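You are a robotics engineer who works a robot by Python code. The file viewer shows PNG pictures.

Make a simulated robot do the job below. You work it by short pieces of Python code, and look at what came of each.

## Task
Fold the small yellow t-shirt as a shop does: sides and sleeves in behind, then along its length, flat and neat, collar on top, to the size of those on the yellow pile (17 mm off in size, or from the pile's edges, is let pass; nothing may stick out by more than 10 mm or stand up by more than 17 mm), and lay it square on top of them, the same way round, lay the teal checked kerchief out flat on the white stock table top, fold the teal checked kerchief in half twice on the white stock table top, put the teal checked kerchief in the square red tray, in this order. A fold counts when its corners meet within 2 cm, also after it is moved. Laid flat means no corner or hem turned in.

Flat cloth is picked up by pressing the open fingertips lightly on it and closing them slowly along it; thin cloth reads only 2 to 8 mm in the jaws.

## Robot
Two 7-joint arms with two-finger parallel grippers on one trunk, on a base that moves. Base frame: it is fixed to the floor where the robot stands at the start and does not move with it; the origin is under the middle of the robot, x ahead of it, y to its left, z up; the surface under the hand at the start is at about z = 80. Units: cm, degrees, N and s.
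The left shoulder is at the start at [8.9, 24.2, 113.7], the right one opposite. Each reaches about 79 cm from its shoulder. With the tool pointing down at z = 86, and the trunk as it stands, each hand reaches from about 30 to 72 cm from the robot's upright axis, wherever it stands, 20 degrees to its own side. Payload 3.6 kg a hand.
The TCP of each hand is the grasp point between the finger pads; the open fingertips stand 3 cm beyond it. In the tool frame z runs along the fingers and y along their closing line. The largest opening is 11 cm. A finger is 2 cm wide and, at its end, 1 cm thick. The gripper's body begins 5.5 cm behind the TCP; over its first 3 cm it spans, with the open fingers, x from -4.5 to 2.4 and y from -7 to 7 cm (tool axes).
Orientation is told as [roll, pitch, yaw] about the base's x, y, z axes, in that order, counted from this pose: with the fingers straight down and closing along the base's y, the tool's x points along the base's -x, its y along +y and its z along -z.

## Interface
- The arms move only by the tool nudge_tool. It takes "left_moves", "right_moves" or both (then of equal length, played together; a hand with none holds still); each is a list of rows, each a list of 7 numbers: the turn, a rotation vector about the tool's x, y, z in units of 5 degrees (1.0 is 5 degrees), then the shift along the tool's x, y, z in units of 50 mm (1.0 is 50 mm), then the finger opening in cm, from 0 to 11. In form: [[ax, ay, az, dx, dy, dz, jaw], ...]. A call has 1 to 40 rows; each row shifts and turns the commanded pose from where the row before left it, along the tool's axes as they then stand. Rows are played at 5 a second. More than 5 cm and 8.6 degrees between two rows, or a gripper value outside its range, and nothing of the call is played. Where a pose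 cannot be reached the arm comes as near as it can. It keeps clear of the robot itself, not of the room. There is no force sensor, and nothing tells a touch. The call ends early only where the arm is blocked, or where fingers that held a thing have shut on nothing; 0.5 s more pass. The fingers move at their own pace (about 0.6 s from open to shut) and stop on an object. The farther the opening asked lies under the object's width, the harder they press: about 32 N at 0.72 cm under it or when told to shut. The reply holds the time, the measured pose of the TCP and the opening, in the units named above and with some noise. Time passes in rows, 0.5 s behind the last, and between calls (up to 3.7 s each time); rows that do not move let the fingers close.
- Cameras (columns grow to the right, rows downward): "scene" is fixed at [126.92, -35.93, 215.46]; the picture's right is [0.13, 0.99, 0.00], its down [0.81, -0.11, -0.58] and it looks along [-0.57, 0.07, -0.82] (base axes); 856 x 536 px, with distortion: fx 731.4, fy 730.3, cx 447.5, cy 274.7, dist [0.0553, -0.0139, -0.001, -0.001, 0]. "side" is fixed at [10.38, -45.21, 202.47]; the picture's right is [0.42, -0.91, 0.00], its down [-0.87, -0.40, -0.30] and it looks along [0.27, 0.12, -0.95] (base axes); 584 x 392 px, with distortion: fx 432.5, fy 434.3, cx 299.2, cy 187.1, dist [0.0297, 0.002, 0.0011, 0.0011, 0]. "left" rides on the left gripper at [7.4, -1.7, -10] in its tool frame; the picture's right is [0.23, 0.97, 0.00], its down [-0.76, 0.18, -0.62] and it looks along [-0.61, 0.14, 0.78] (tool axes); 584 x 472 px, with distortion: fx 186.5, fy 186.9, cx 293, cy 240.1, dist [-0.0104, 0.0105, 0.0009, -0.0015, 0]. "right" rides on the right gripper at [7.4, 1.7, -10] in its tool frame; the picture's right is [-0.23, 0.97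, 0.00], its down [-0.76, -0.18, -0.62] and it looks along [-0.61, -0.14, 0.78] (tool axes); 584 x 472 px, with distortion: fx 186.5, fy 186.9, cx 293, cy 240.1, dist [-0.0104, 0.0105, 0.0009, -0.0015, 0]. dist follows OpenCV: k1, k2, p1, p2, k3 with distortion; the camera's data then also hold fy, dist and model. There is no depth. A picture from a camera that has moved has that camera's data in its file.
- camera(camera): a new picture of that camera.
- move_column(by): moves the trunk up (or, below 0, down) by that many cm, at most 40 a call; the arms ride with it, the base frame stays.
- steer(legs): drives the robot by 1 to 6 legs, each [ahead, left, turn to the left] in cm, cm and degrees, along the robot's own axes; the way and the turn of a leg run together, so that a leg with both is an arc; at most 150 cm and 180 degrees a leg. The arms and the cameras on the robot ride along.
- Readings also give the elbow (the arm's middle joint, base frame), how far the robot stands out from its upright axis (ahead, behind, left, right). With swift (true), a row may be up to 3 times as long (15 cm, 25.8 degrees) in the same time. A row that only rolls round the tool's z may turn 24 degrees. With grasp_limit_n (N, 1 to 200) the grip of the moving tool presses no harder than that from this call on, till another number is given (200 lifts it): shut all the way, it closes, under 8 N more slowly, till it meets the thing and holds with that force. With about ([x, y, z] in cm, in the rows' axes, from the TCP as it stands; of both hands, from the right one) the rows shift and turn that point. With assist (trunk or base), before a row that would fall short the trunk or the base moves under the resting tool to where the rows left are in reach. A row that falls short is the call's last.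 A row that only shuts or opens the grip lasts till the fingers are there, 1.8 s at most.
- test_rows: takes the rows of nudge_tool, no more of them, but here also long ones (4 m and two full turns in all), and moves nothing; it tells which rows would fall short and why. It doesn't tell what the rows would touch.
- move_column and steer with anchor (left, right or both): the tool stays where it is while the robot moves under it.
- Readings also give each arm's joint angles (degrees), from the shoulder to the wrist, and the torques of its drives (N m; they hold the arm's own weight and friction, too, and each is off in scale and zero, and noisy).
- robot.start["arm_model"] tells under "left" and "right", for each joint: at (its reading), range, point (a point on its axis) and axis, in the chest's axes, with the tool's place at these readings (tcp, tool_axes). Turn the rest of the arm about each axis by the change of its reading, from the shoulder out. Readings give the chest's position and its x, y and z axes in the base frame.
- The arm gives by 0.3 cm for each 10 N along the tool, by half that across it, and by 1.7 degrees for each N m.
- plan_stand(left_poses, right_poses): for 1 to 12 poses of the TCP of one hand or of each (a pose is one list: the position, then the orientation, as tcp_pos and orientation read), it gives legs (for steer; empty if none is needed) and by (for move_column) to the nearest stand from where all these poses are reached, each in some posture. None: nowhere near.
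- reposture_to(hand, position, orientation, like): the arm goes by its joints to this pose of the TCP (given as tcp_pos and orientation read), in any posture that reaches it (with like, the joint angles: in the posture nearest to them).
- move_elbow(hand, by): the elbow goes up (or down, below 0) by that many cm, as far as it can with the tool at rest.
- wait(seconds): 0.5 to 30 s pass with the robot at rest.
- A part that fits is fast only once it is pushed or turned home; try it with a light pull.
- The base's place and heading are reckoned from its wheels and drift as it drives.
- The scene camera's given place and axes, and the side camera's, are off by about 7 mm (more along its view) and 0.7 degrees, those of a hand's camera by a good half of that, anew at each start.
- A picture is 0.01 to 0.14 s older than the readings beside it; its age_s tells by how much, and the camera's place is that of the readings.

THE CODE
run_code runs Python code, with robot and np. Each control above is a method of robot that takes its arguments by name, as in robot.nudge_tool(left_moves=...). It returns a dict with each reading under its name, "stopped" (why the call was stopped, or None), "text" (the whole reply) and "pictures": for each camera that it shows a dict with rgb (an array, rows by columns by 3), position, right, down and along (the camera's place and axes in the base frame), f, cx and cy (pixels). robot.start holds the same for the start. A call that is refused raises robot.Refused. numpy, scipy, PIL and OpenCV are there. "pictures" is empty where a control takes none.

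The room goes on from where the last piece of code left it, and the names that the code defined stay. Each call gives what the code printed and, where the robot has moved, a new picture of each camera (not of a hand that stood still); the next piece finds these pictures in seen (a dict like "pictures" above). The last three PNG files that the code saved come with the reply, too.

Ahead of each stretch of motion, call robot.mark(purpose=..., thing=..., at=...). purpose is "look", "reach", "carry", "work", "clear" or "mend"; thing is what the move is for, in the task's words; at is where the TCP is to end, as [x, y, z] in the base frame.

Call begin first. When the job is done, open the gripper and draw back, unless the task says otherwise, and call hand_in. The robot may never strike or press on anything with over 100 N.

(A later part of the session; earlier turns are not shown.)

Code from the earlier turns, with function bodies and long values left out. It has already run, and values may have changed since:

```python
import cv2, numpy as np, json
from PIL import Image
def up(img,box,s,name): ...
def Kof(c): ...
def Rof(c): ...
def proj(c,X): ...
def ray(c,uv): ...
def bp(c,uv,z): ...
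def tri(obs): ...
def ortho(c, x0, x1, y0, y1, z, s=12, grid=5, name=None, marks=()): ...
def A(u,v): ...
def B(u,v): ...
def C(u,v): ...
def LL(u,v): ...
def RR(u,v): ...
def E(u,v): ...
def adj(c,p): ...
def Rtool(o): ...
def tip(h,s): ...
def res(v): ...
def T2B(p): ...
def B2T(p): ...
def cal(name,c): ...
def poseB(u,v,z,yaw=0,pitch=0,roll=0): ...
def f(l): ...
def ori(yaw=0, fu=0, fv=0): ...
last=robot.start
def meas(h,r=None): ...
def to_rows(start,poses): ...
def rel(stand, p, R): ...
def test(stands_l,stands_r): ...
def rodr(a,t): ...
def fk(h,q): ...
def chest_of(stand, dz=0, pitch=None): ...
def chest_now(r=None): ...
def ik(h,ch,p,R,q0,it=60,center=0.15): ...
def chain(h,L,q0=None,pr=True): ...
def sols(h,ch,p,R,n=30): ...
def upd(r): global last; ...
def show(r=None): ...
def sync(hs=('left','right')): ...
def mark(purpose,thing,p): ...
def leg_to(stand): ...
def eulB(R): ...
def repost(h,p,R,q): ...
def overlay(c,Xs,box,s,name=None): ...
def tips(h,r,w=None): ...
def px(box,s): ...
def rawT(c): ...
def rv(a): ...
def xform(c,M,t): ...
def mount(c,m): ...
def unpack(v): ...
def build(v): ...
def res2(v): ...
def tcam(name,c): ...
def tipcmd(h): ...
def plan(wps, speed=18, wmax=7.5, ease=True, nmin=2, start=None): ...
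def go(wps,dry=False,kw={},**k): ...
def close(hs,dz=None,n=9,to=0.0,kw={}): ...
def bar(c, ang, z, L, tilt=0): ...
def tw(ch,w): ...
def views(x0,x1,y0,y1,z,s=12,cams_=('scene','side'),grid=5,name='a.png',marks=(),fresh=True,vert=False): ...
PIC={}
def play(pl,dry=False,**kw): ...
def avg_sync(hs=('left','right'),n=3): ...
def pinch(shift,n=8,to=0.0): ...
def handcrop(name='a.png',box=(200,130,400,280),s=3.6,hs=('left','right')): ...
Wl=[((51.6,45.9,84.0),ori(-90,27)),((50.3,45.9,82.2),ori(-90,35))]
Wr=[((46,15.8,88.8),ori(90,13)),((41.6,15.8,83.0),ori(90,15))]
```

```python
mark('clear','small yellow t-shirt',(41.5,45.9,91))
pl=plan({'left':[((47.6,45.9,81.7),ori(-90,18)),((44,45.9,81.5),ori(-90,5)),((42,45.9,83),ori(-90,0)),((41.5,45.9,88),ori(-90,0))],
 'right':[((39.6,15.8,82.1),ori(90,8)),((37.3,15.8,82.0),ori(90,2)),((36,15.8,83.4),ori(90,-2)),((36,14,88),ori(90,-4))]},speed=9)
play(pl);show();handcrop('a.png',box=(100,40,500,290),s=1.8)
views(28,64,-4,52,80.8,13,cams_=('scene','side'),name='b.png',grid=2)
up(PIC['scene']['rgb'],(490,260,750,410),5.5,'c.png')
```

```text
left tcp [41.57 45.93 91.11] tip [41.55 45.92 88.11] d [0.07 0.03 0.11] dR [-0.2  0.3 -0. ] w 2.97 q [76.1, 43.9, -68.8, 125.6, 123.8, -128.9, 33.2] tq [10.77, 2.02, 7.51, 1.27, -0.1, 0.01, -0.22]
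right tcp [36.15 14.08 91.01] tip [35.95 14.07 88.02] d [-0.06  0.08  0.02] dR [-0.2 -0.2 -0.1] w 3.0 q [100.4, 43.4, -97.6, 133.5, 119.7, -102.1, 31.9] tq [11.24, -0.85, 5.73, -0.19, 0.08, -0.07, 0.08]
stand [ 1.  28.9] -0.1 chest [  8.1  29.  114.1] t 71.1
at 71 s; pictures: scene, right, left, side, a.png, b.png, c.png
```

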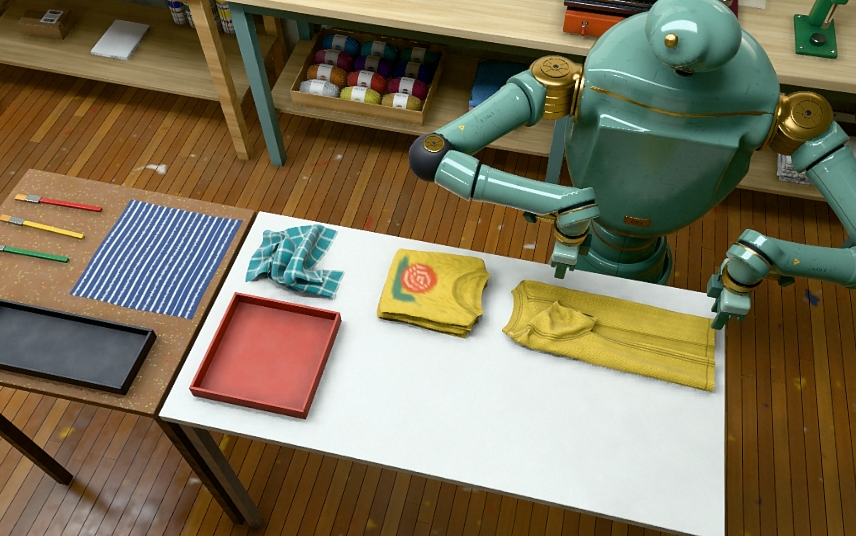

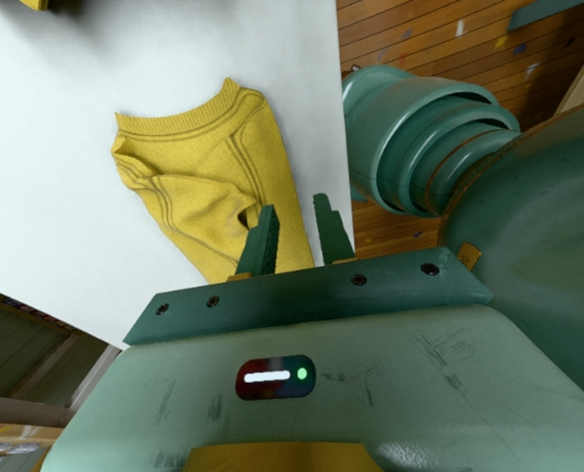

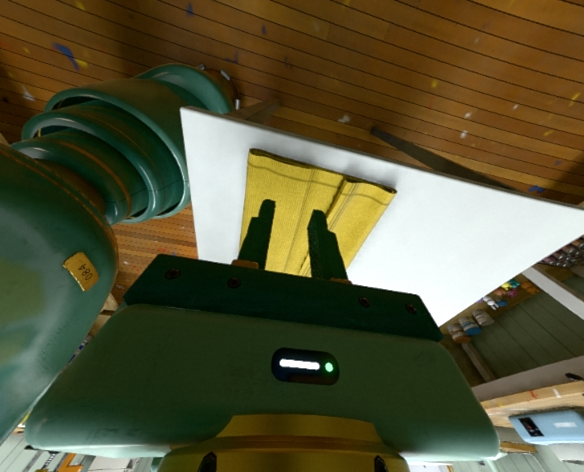

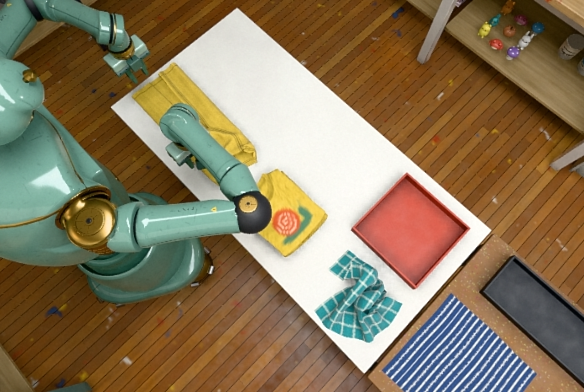

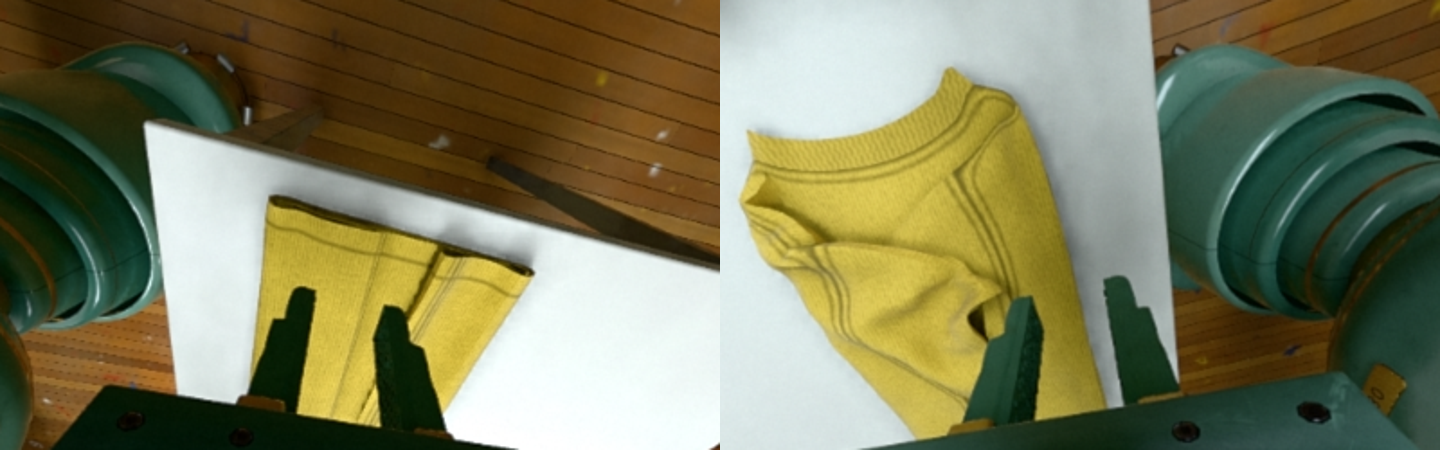

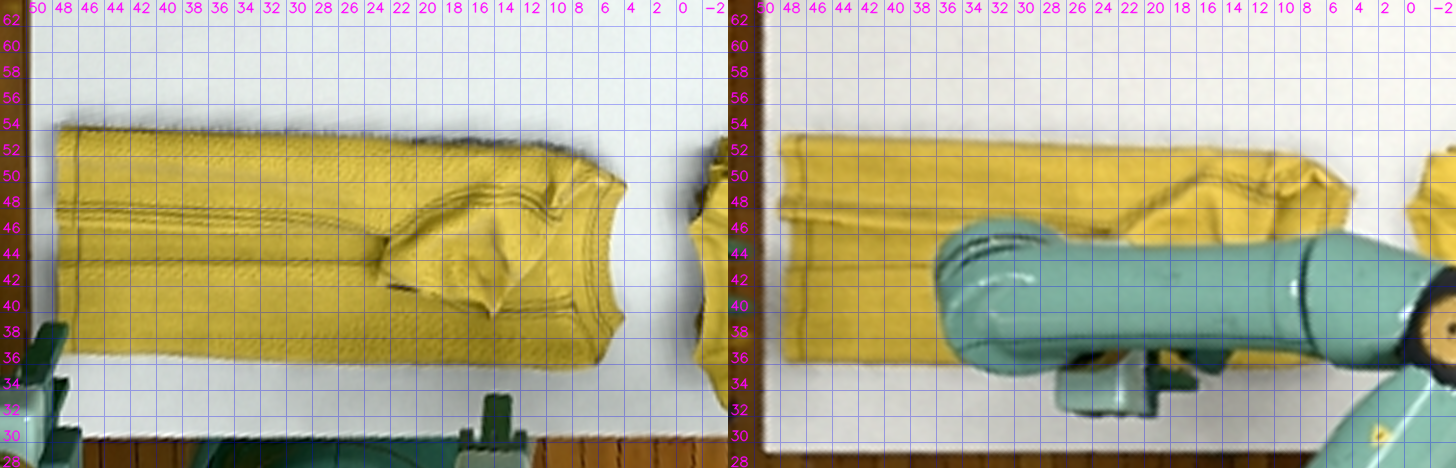

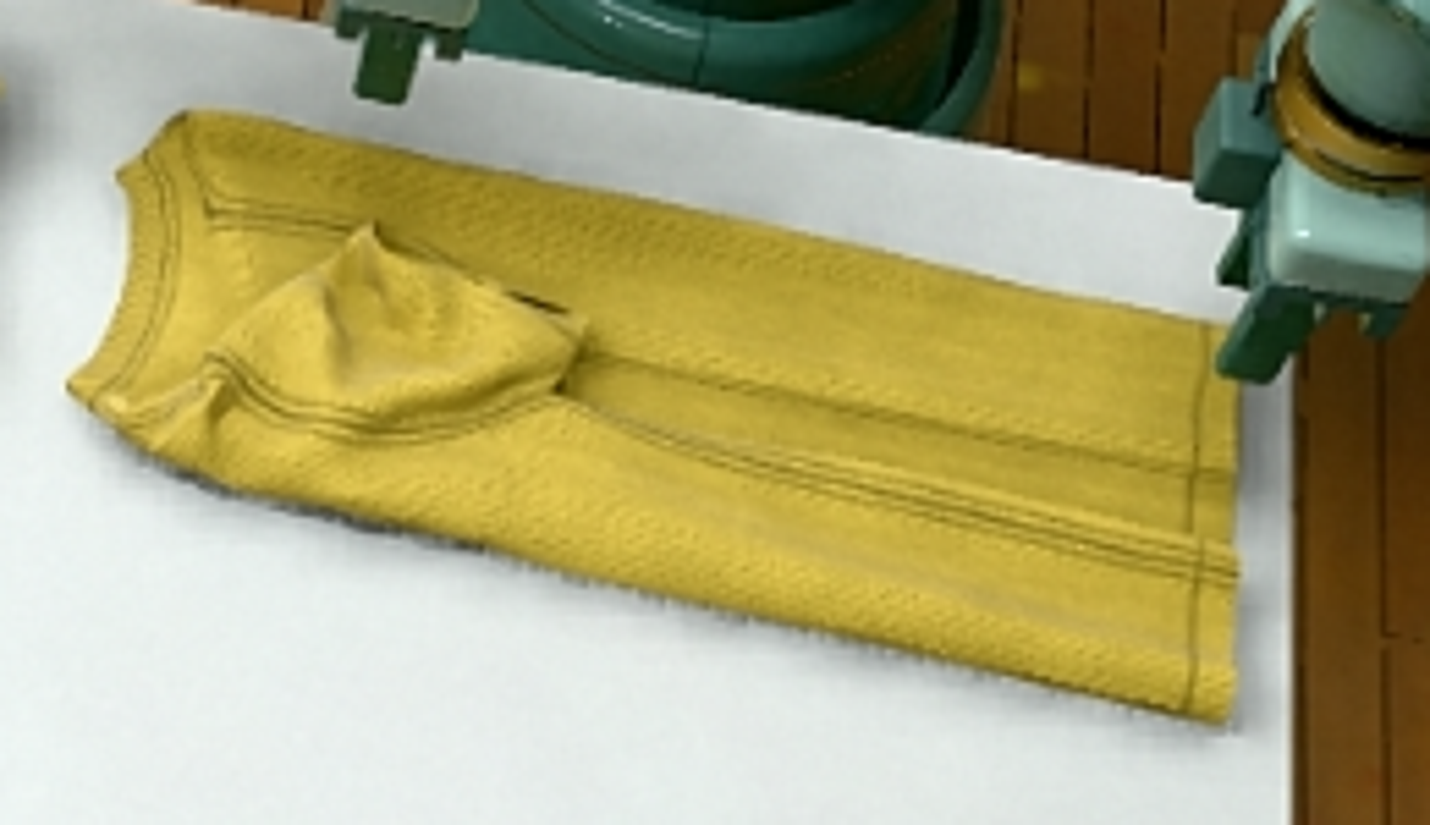

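```python
ra=px((100,40),1.8);sc=px((490,260),5.5)
cR=tcam('right',PIC['right']);cS=tcam('scene',PIC['scene']);cD=tcam('side',PIC['side'])
cR2=dict(cR);cR2['position']=cR['position']+[0,-0.9,-0.1]
for k,a,b in[('tip',ra(282,292),sc(372,222)),('seam',ra(102,243),sc(210,355)),('colF',ra(30,129),sc(66,385)),('colN',ra(230,67),sc(117,177)),('seam1',ra(232,180),sc(206,215))]:
    X,e=tri([(cR2,a),(cS,b)]);print(k,X.round(2),e)
up(PIC['right']['rgb'],(100,60,330,290),5,'a.png')
up(PIC['side']['rgb'],(190,110,280,190),12,'b.png')
```

```text
tip [40.23 14.23 81.88] [array([-0.3, -0.3]), array([ 0.2, -0.1])]
seam [48.08  8.93 82.43] [array([0.3, 0.4]), array([-0.2, -0. ])]
colF [49.26  3.73 80.14] [array([0.2, 0.3]), array([-0.1, -0. ])]
colN [39.03  3.87 79.82] [array([0.6, 1.9]), array([-0.5, -0.2])]
seam1 [40.73  7.88 80.88] [array([-0.6, -1.2]), array([0.5, 0. ])]
at 71 s; pictures: a.png, b.png
```

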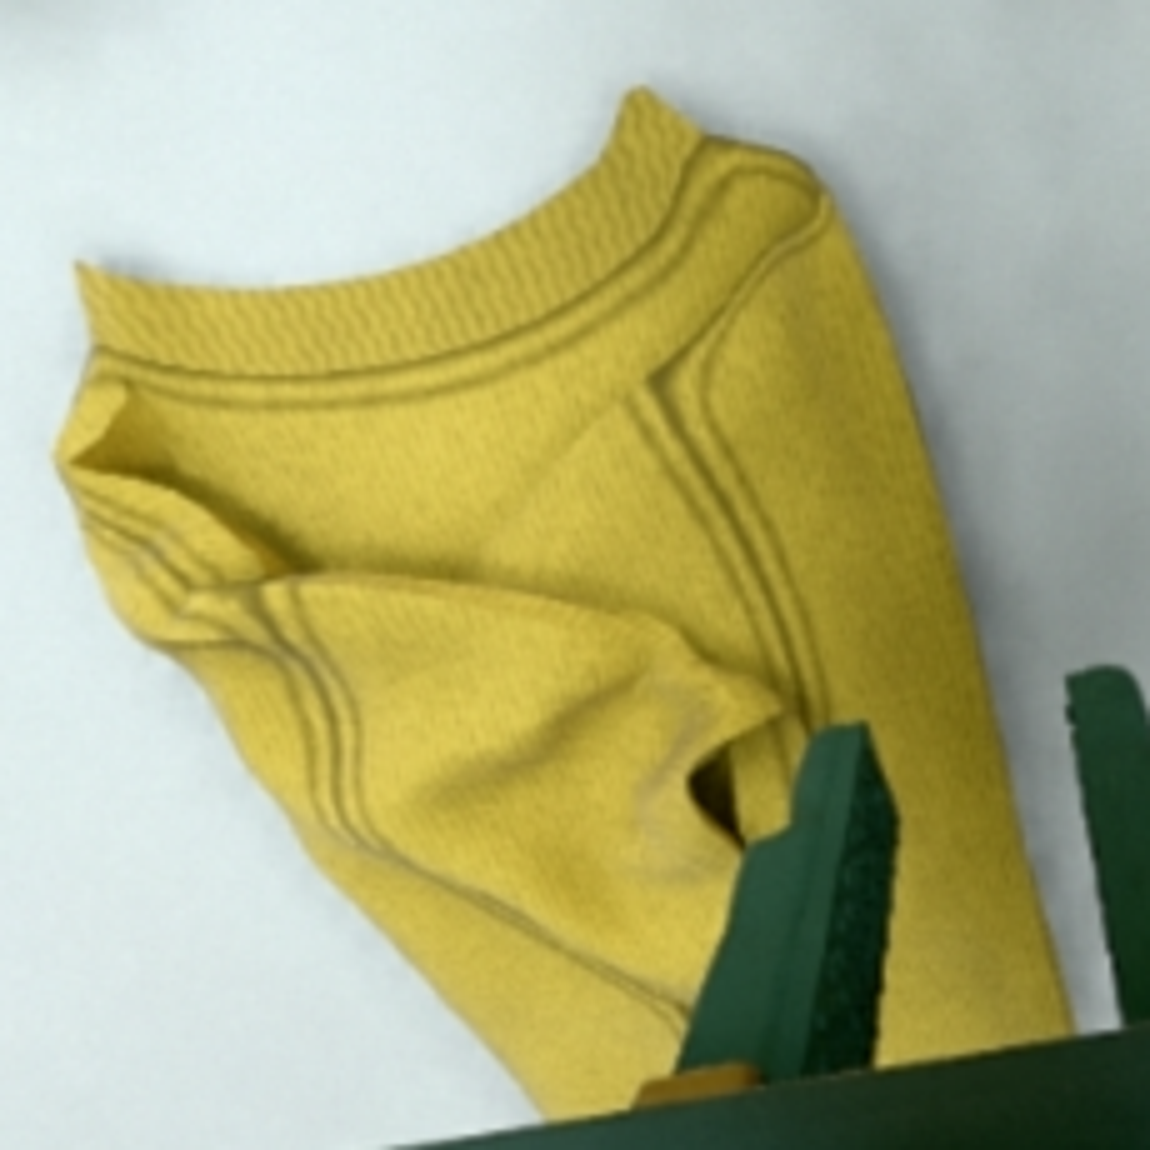

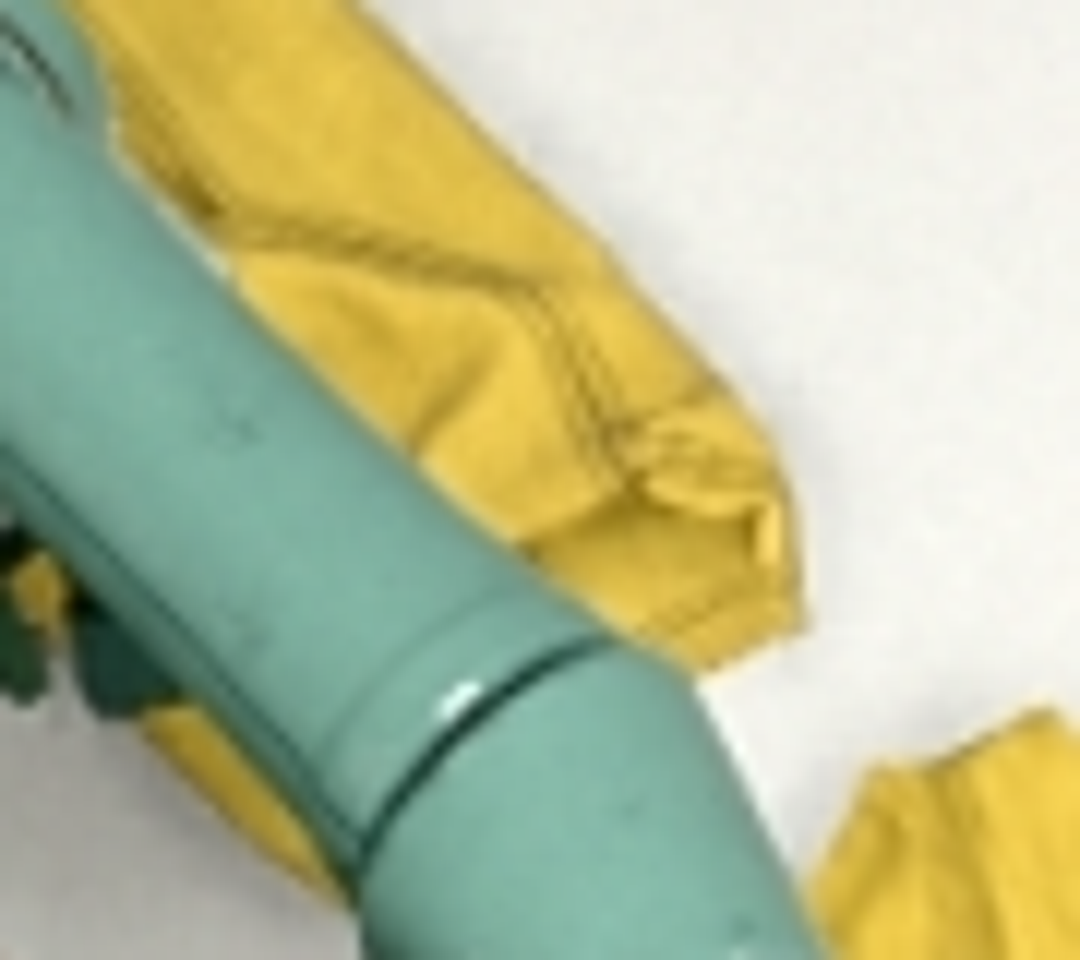

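```python
mark('mend','small yellow t-shirt',(41.3,14.9,87.5))
go({'right':[((39,14.5,87.5),ori(45)),((41.3,14.9,84.5),ori(0),3.2)]},speed=12);show()
PIC['right']=robot.camera(camera='right')['pictures']['right']
c=tcam('right',PIC['right'])
a=ortho(c,32,56,0,26,81.7,34,2,marks=tips('right',last));b=ortho(cS,32,56,0,26,81.7,34,2)
Image.fromarray(np.hstack([a,b])).save('a.png')
up(PIC['right']['rgb'],(180,100,460,290),5,'b.png')
```

```text
left tcp [41.6  45.91 91.09] tip [41.58 45.9  88.09] d [0.1  0.01 0.09] dR [-0.2  0.3 -0. ] w 2.97 q [76.0, 43.8, -68.7, 125.6, 123.8, -128.9, 33.2] tq [11.02, 2.22, 7.33, 1.36, 0.08, -0.01, -0.11]
right tcp [41.26 15.   87.46] tip [41.27 15.   84.46] d [-0.04  0.1  -0.04] dR [-0.1 -0.2 -0.2] w 3.0 q [105.2, 38.3, -109.2, 123.6, 109.1, -88.6, 112.2] tq [12.48, -0.77, 6.34, -0.01, 0.0, -0.02, 0.03]
stand [ 1.  28.9] -0.1 chest [  8.1  29.  114.1] t 74.4
at 74 s; pictures: scene, right, side, a.png, b.png
```

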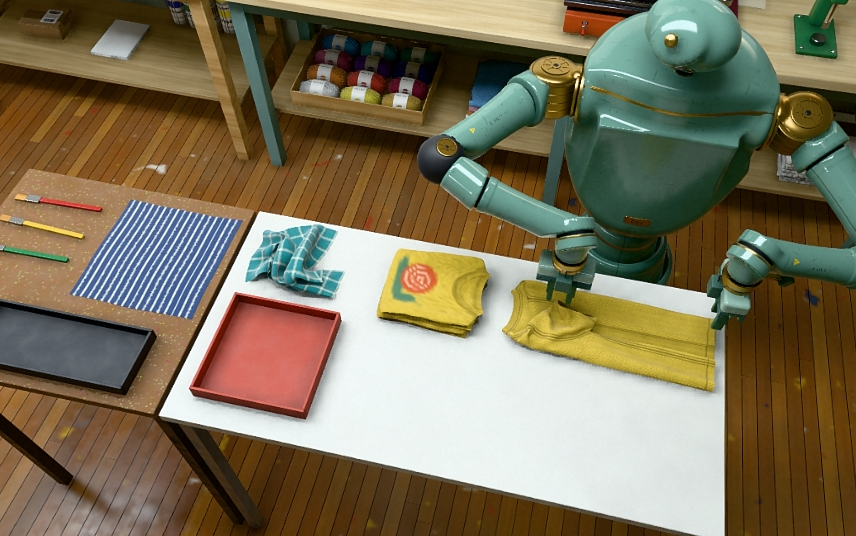

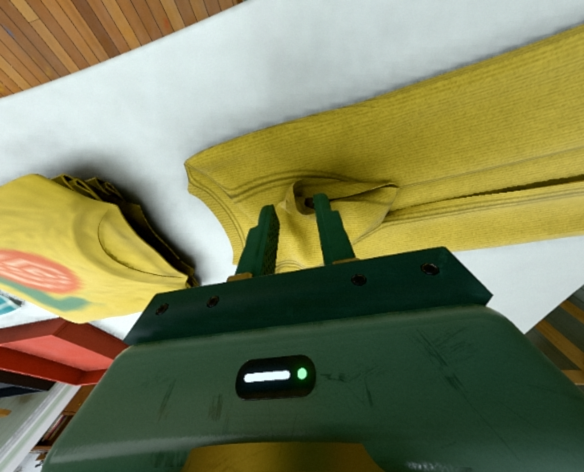

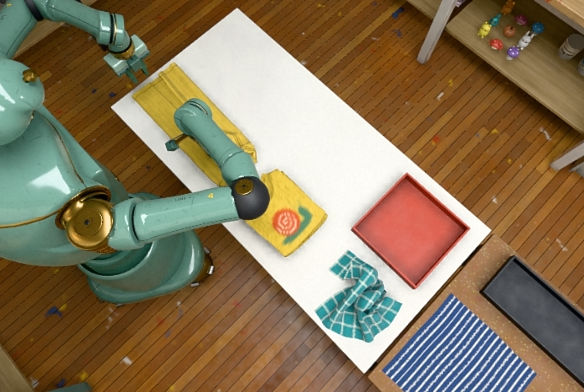

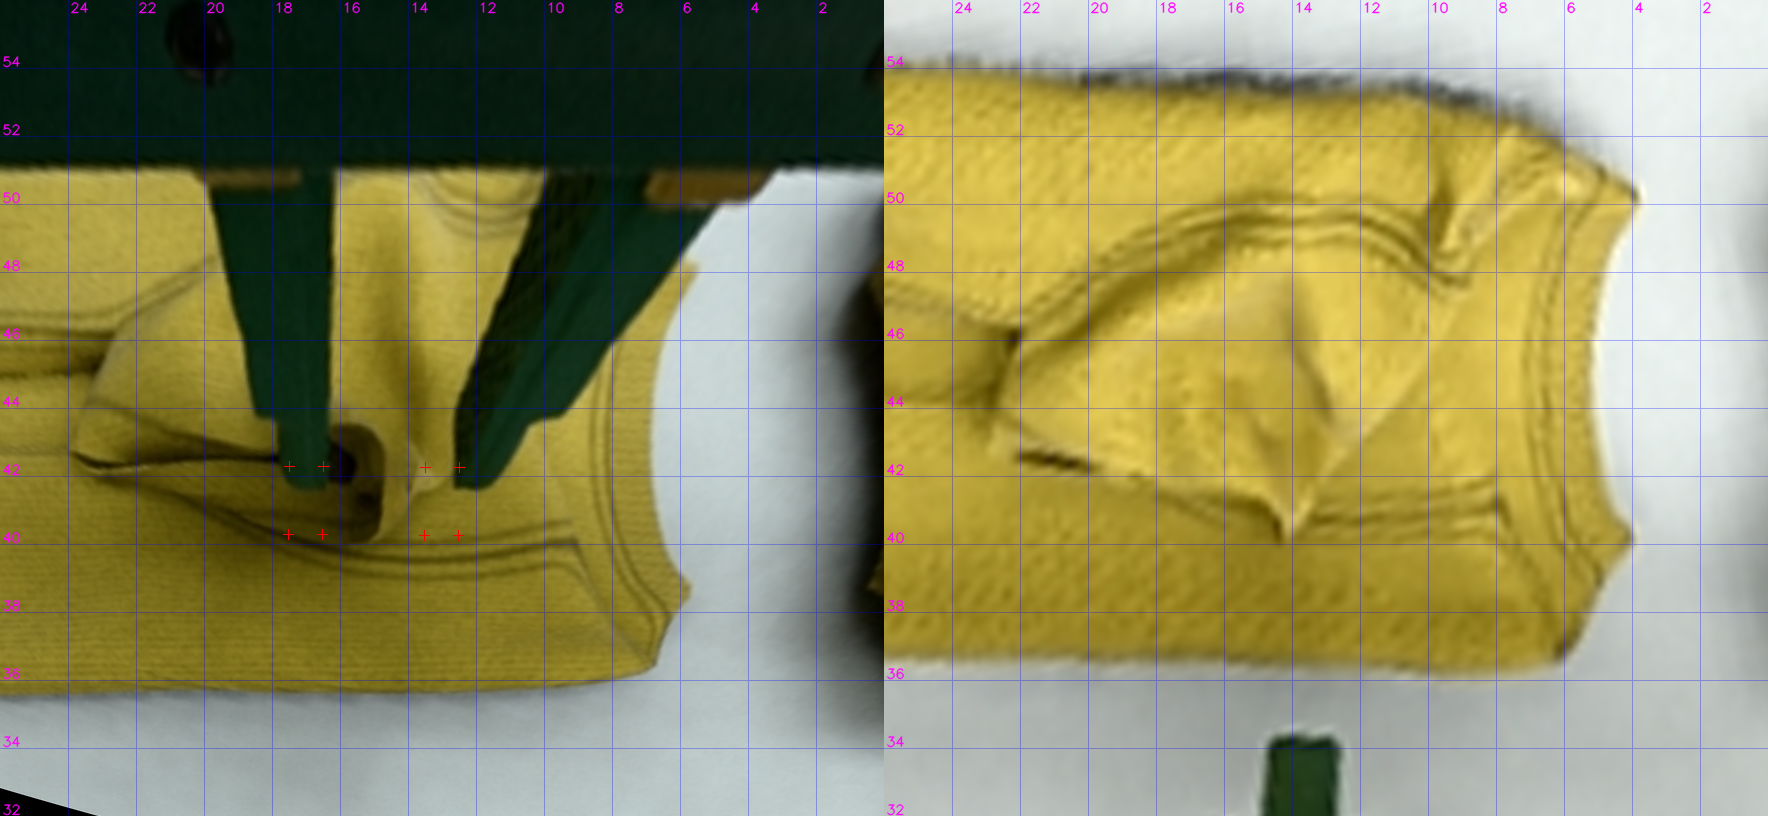

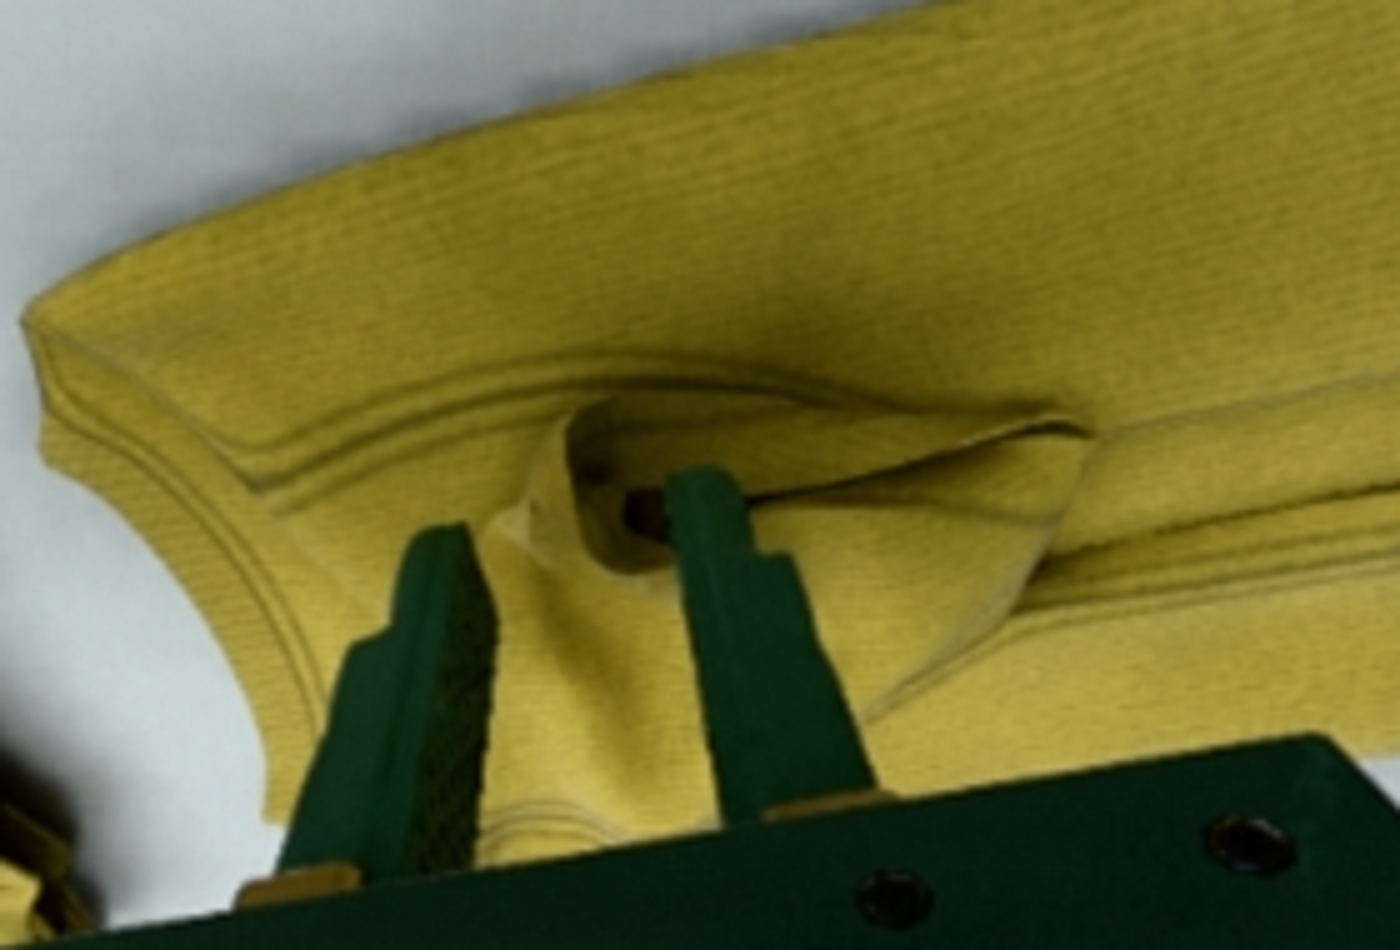

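```python
mark('mend','small yellow t-shirt',(38.2,15.4,85))
go({'right':[((41.2,14.8,81.35),None,3.0)]},speed=7)
pinch({'right':(0,-0.15,0)},n=4);show()
go({'right':[((40,14.9,82.3),),((38.2,15.3,82.1),)]},speed=5);show()
PIC['right']=robot.camera(camera='right')['pictures']['right'];up(PIC['right']['rgb'],(180,100,460,290),5,'a.png')
views(28,64,-4,52,80.8,13,cams_=('scene','side'),name='b.png',grid=2)
up(PIC['scene']['rgb'],(490,260,750,410),5.5,'c.png')
```

```text
left tcp [41.59 45.92 91.09] tip [41.58 45.91 88.09] d [0.09 0.02 0.09] dR [-0.2  0.3 -0. ] w 2.97 q [76.0, 43.8, -68.7, 125.6, 123.8, -128.9, 33.2] tq [10.95, 2.47, 7.53, 1.37, 0.02, -0.08, -0.07]
right tcp [41.21 14.72 84.35] tip [41.22 14.72 81.35] d [ 0.01  0.07 -0.  ] dR [-0.  -0.1 -0.1] w 0.3 q [100.7, 38.2, -110.5, 122.0, 103.4, -86.4, 111.0] tq [12.21, -0.17, 6.0, 0.64, 0.0, -0.02, 0.07]
stand [ 1.  28.9] -0.1 chest [  8.1  29.  114.1] t 77.8
left tcp [41.59 45.92 91.09] tip [41.58 45.91 88.09] d [0.09 0.02 0.09] dR [-0.2  0.3 -0. ] w 2.97 q [76.0, 43.8, -68.7, 125.6, 123.8, -128.9, 33.2] tq [11.09, 2.42, 7.32, 1.73, 0.08, 0.0, -0.1]
right tcp [38.22 15.36 85.13] tip [38.22 15.36 82.13] d [0.02 0.06 0.03] dR [-0.  -0.1 -0.1] w 0.3 q [102.0, 37.8, -111.4, 128.2, 102.6, -87.1, 117.8] tq [11.64, -0.16, 5.68, 0.33, -0.03, 0.03, 0.0]
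stand [ 1.  28.9] -0.1 chest [  8.1  29.  114.1] t 79.5
at 79 s; pictures: scene, right, side, a.png, b.png, c.png
```

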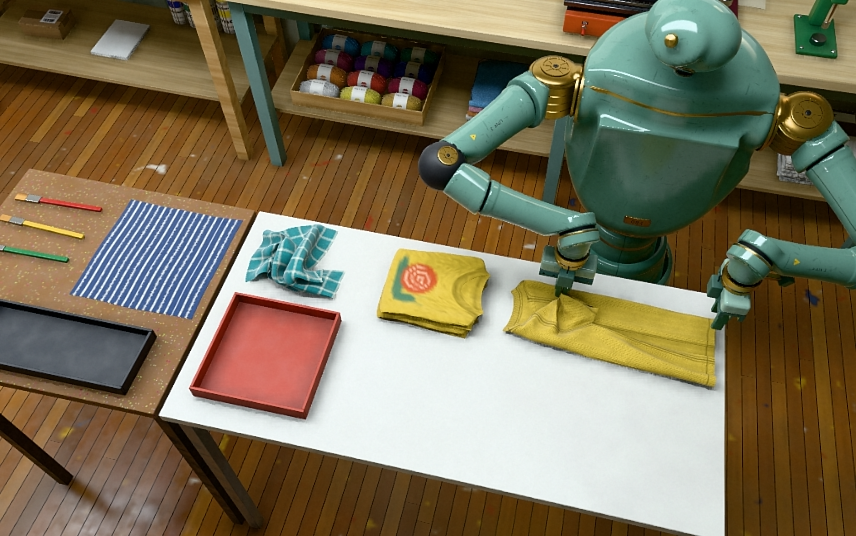

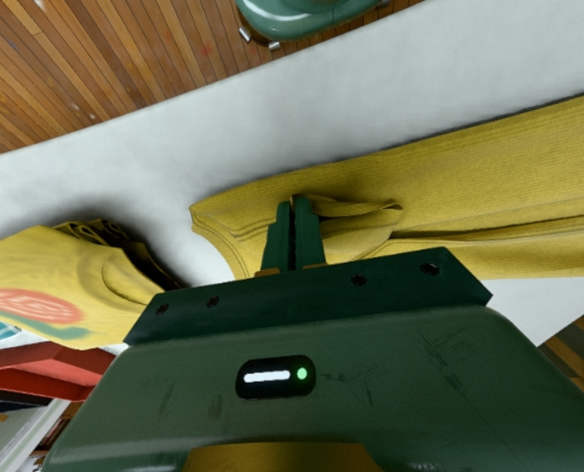

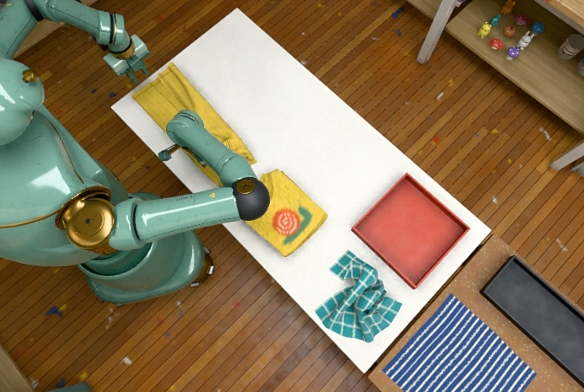

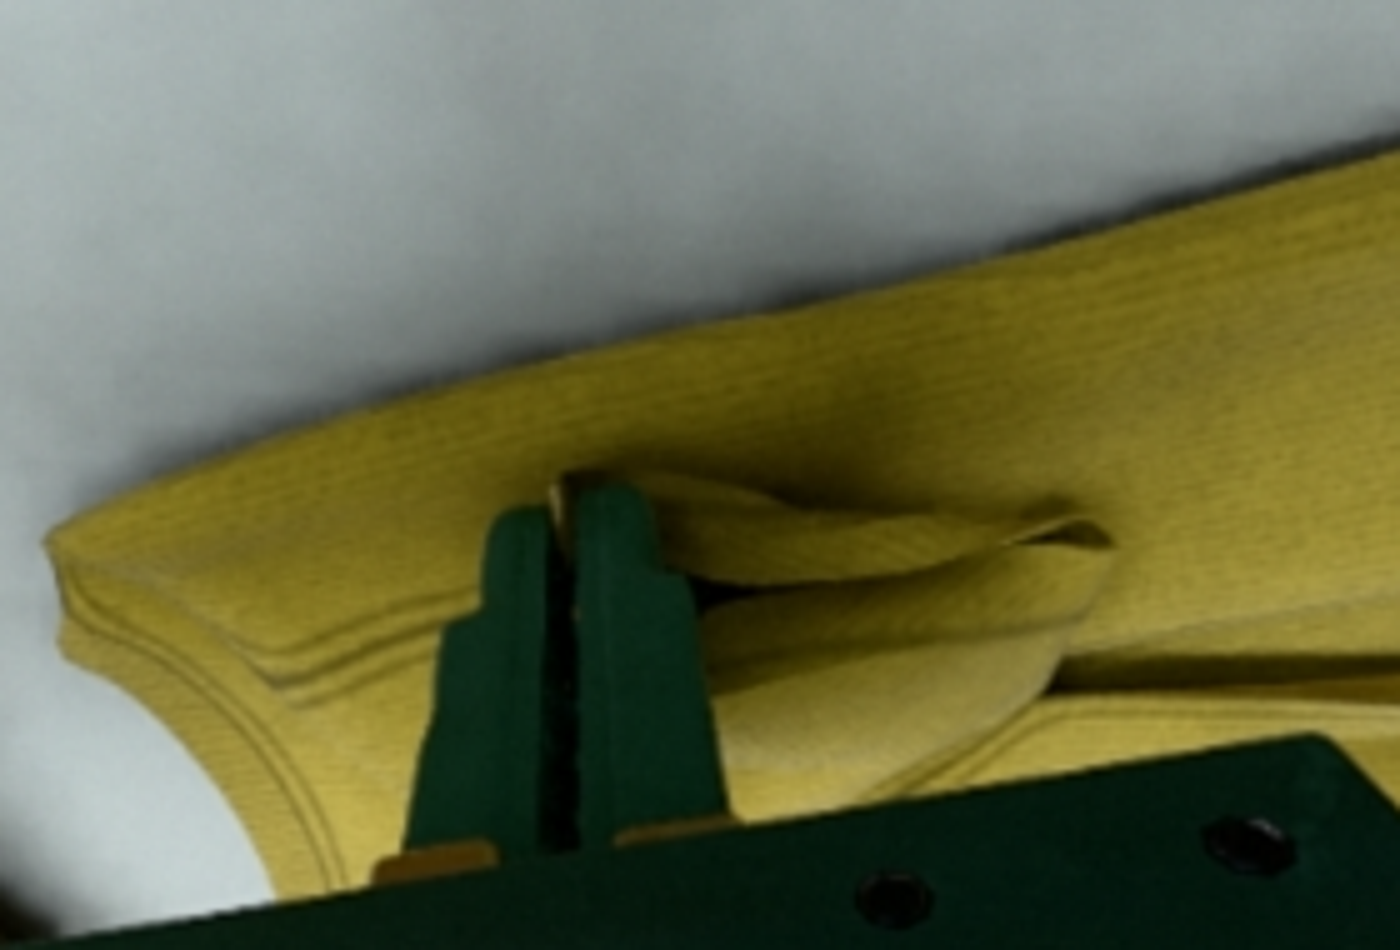

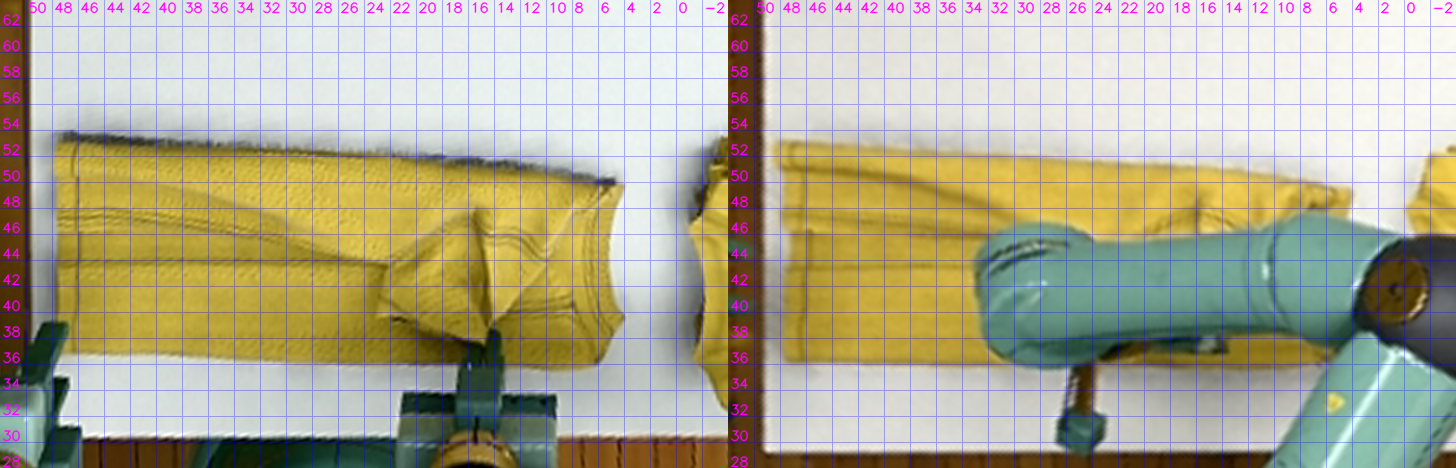

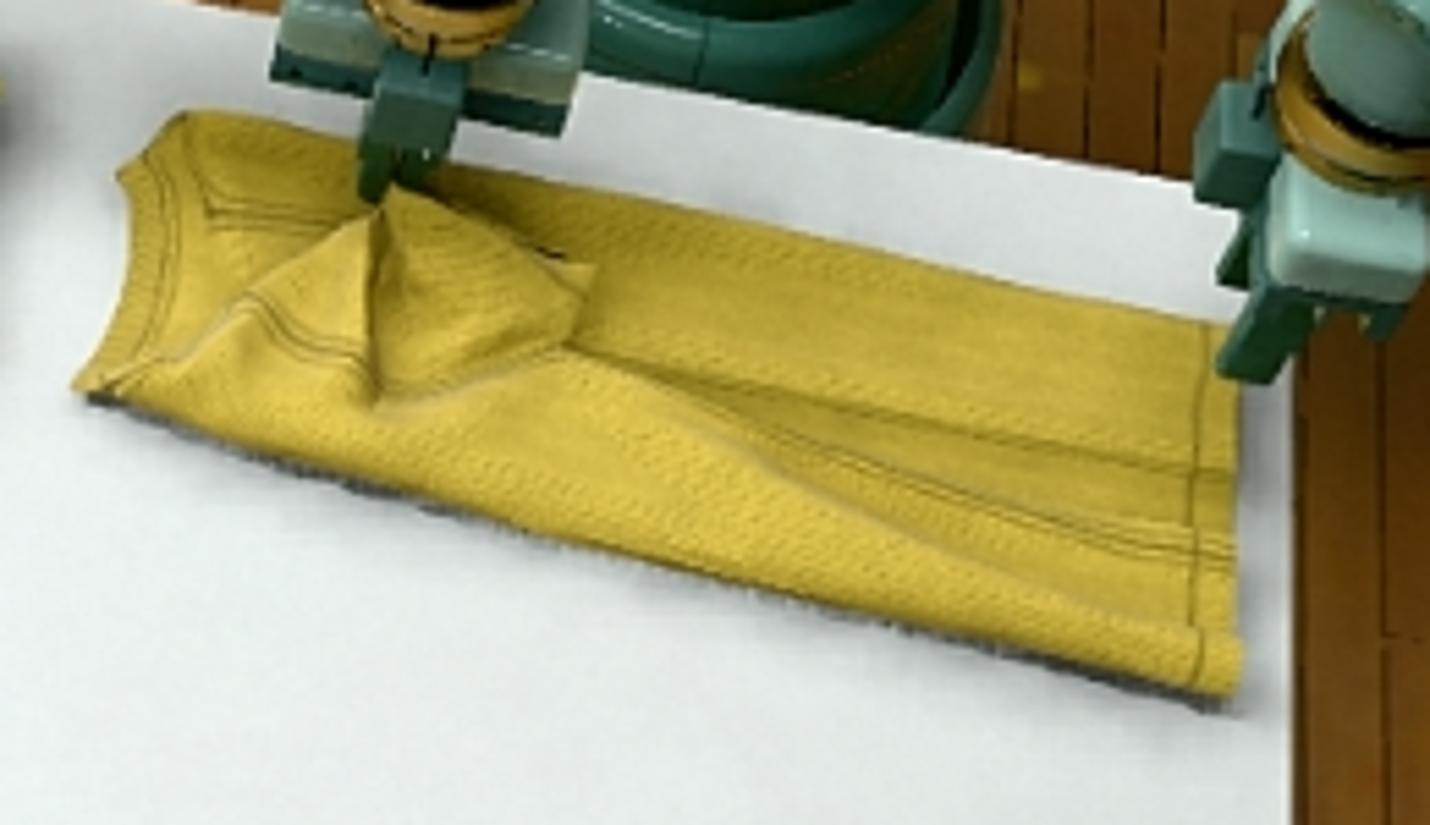

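```python
mark('mend','small yellow t-shirt',(50,14.5,96.5))
go({'right':[((40.5,15,86),),((45,14.7,91),),((50,14.5,93.5),)]},speed=10);show()
PIC['right']=robot.camera(camera='right')['pictures']['right'];up(PIC['right']['rgb'],(150,60,500,290),4,'a.png')
views(28,64,-4,52,80.8,13,cams_=('scene','side'),name='b.png',grid=2)
up(PIC['scene']['rgb'],(490,260,750,410),5.5,'c.png')
```

```text
left tcp [41.59 45.92 91.08] tip [41.58 45.91 88.08] d [0.09 0.02 0.08] dR [-0.2  0.3 -0. ] w 2.97 q [76.0, 43.8, -68.7, 125.6, 123.8, -128.9, 33.2] tq [11.39, 2.84, 7.17, 2.03, 0.06, 0.01, -0.16]
right tcp [50.04 14.58 96.59] tip [50.04 14.57 93.59] d [0.04 0.08 0.09] dR [-0.3 -0.1 -0.1] w 0.3 q [115.0, 34.9, -104.2, 105.0, 129.1, -97.8, 98.0] tq [14.41, -1.42, 6.84, -1.53, -0.04, -0.02, 0.07]
stand [ 1.  28.9] -0.1 chest [  8.1  29.  114.1] t 82.0
at 82 s; pictures: scene, right, side, a.png, b.png, c.png
```

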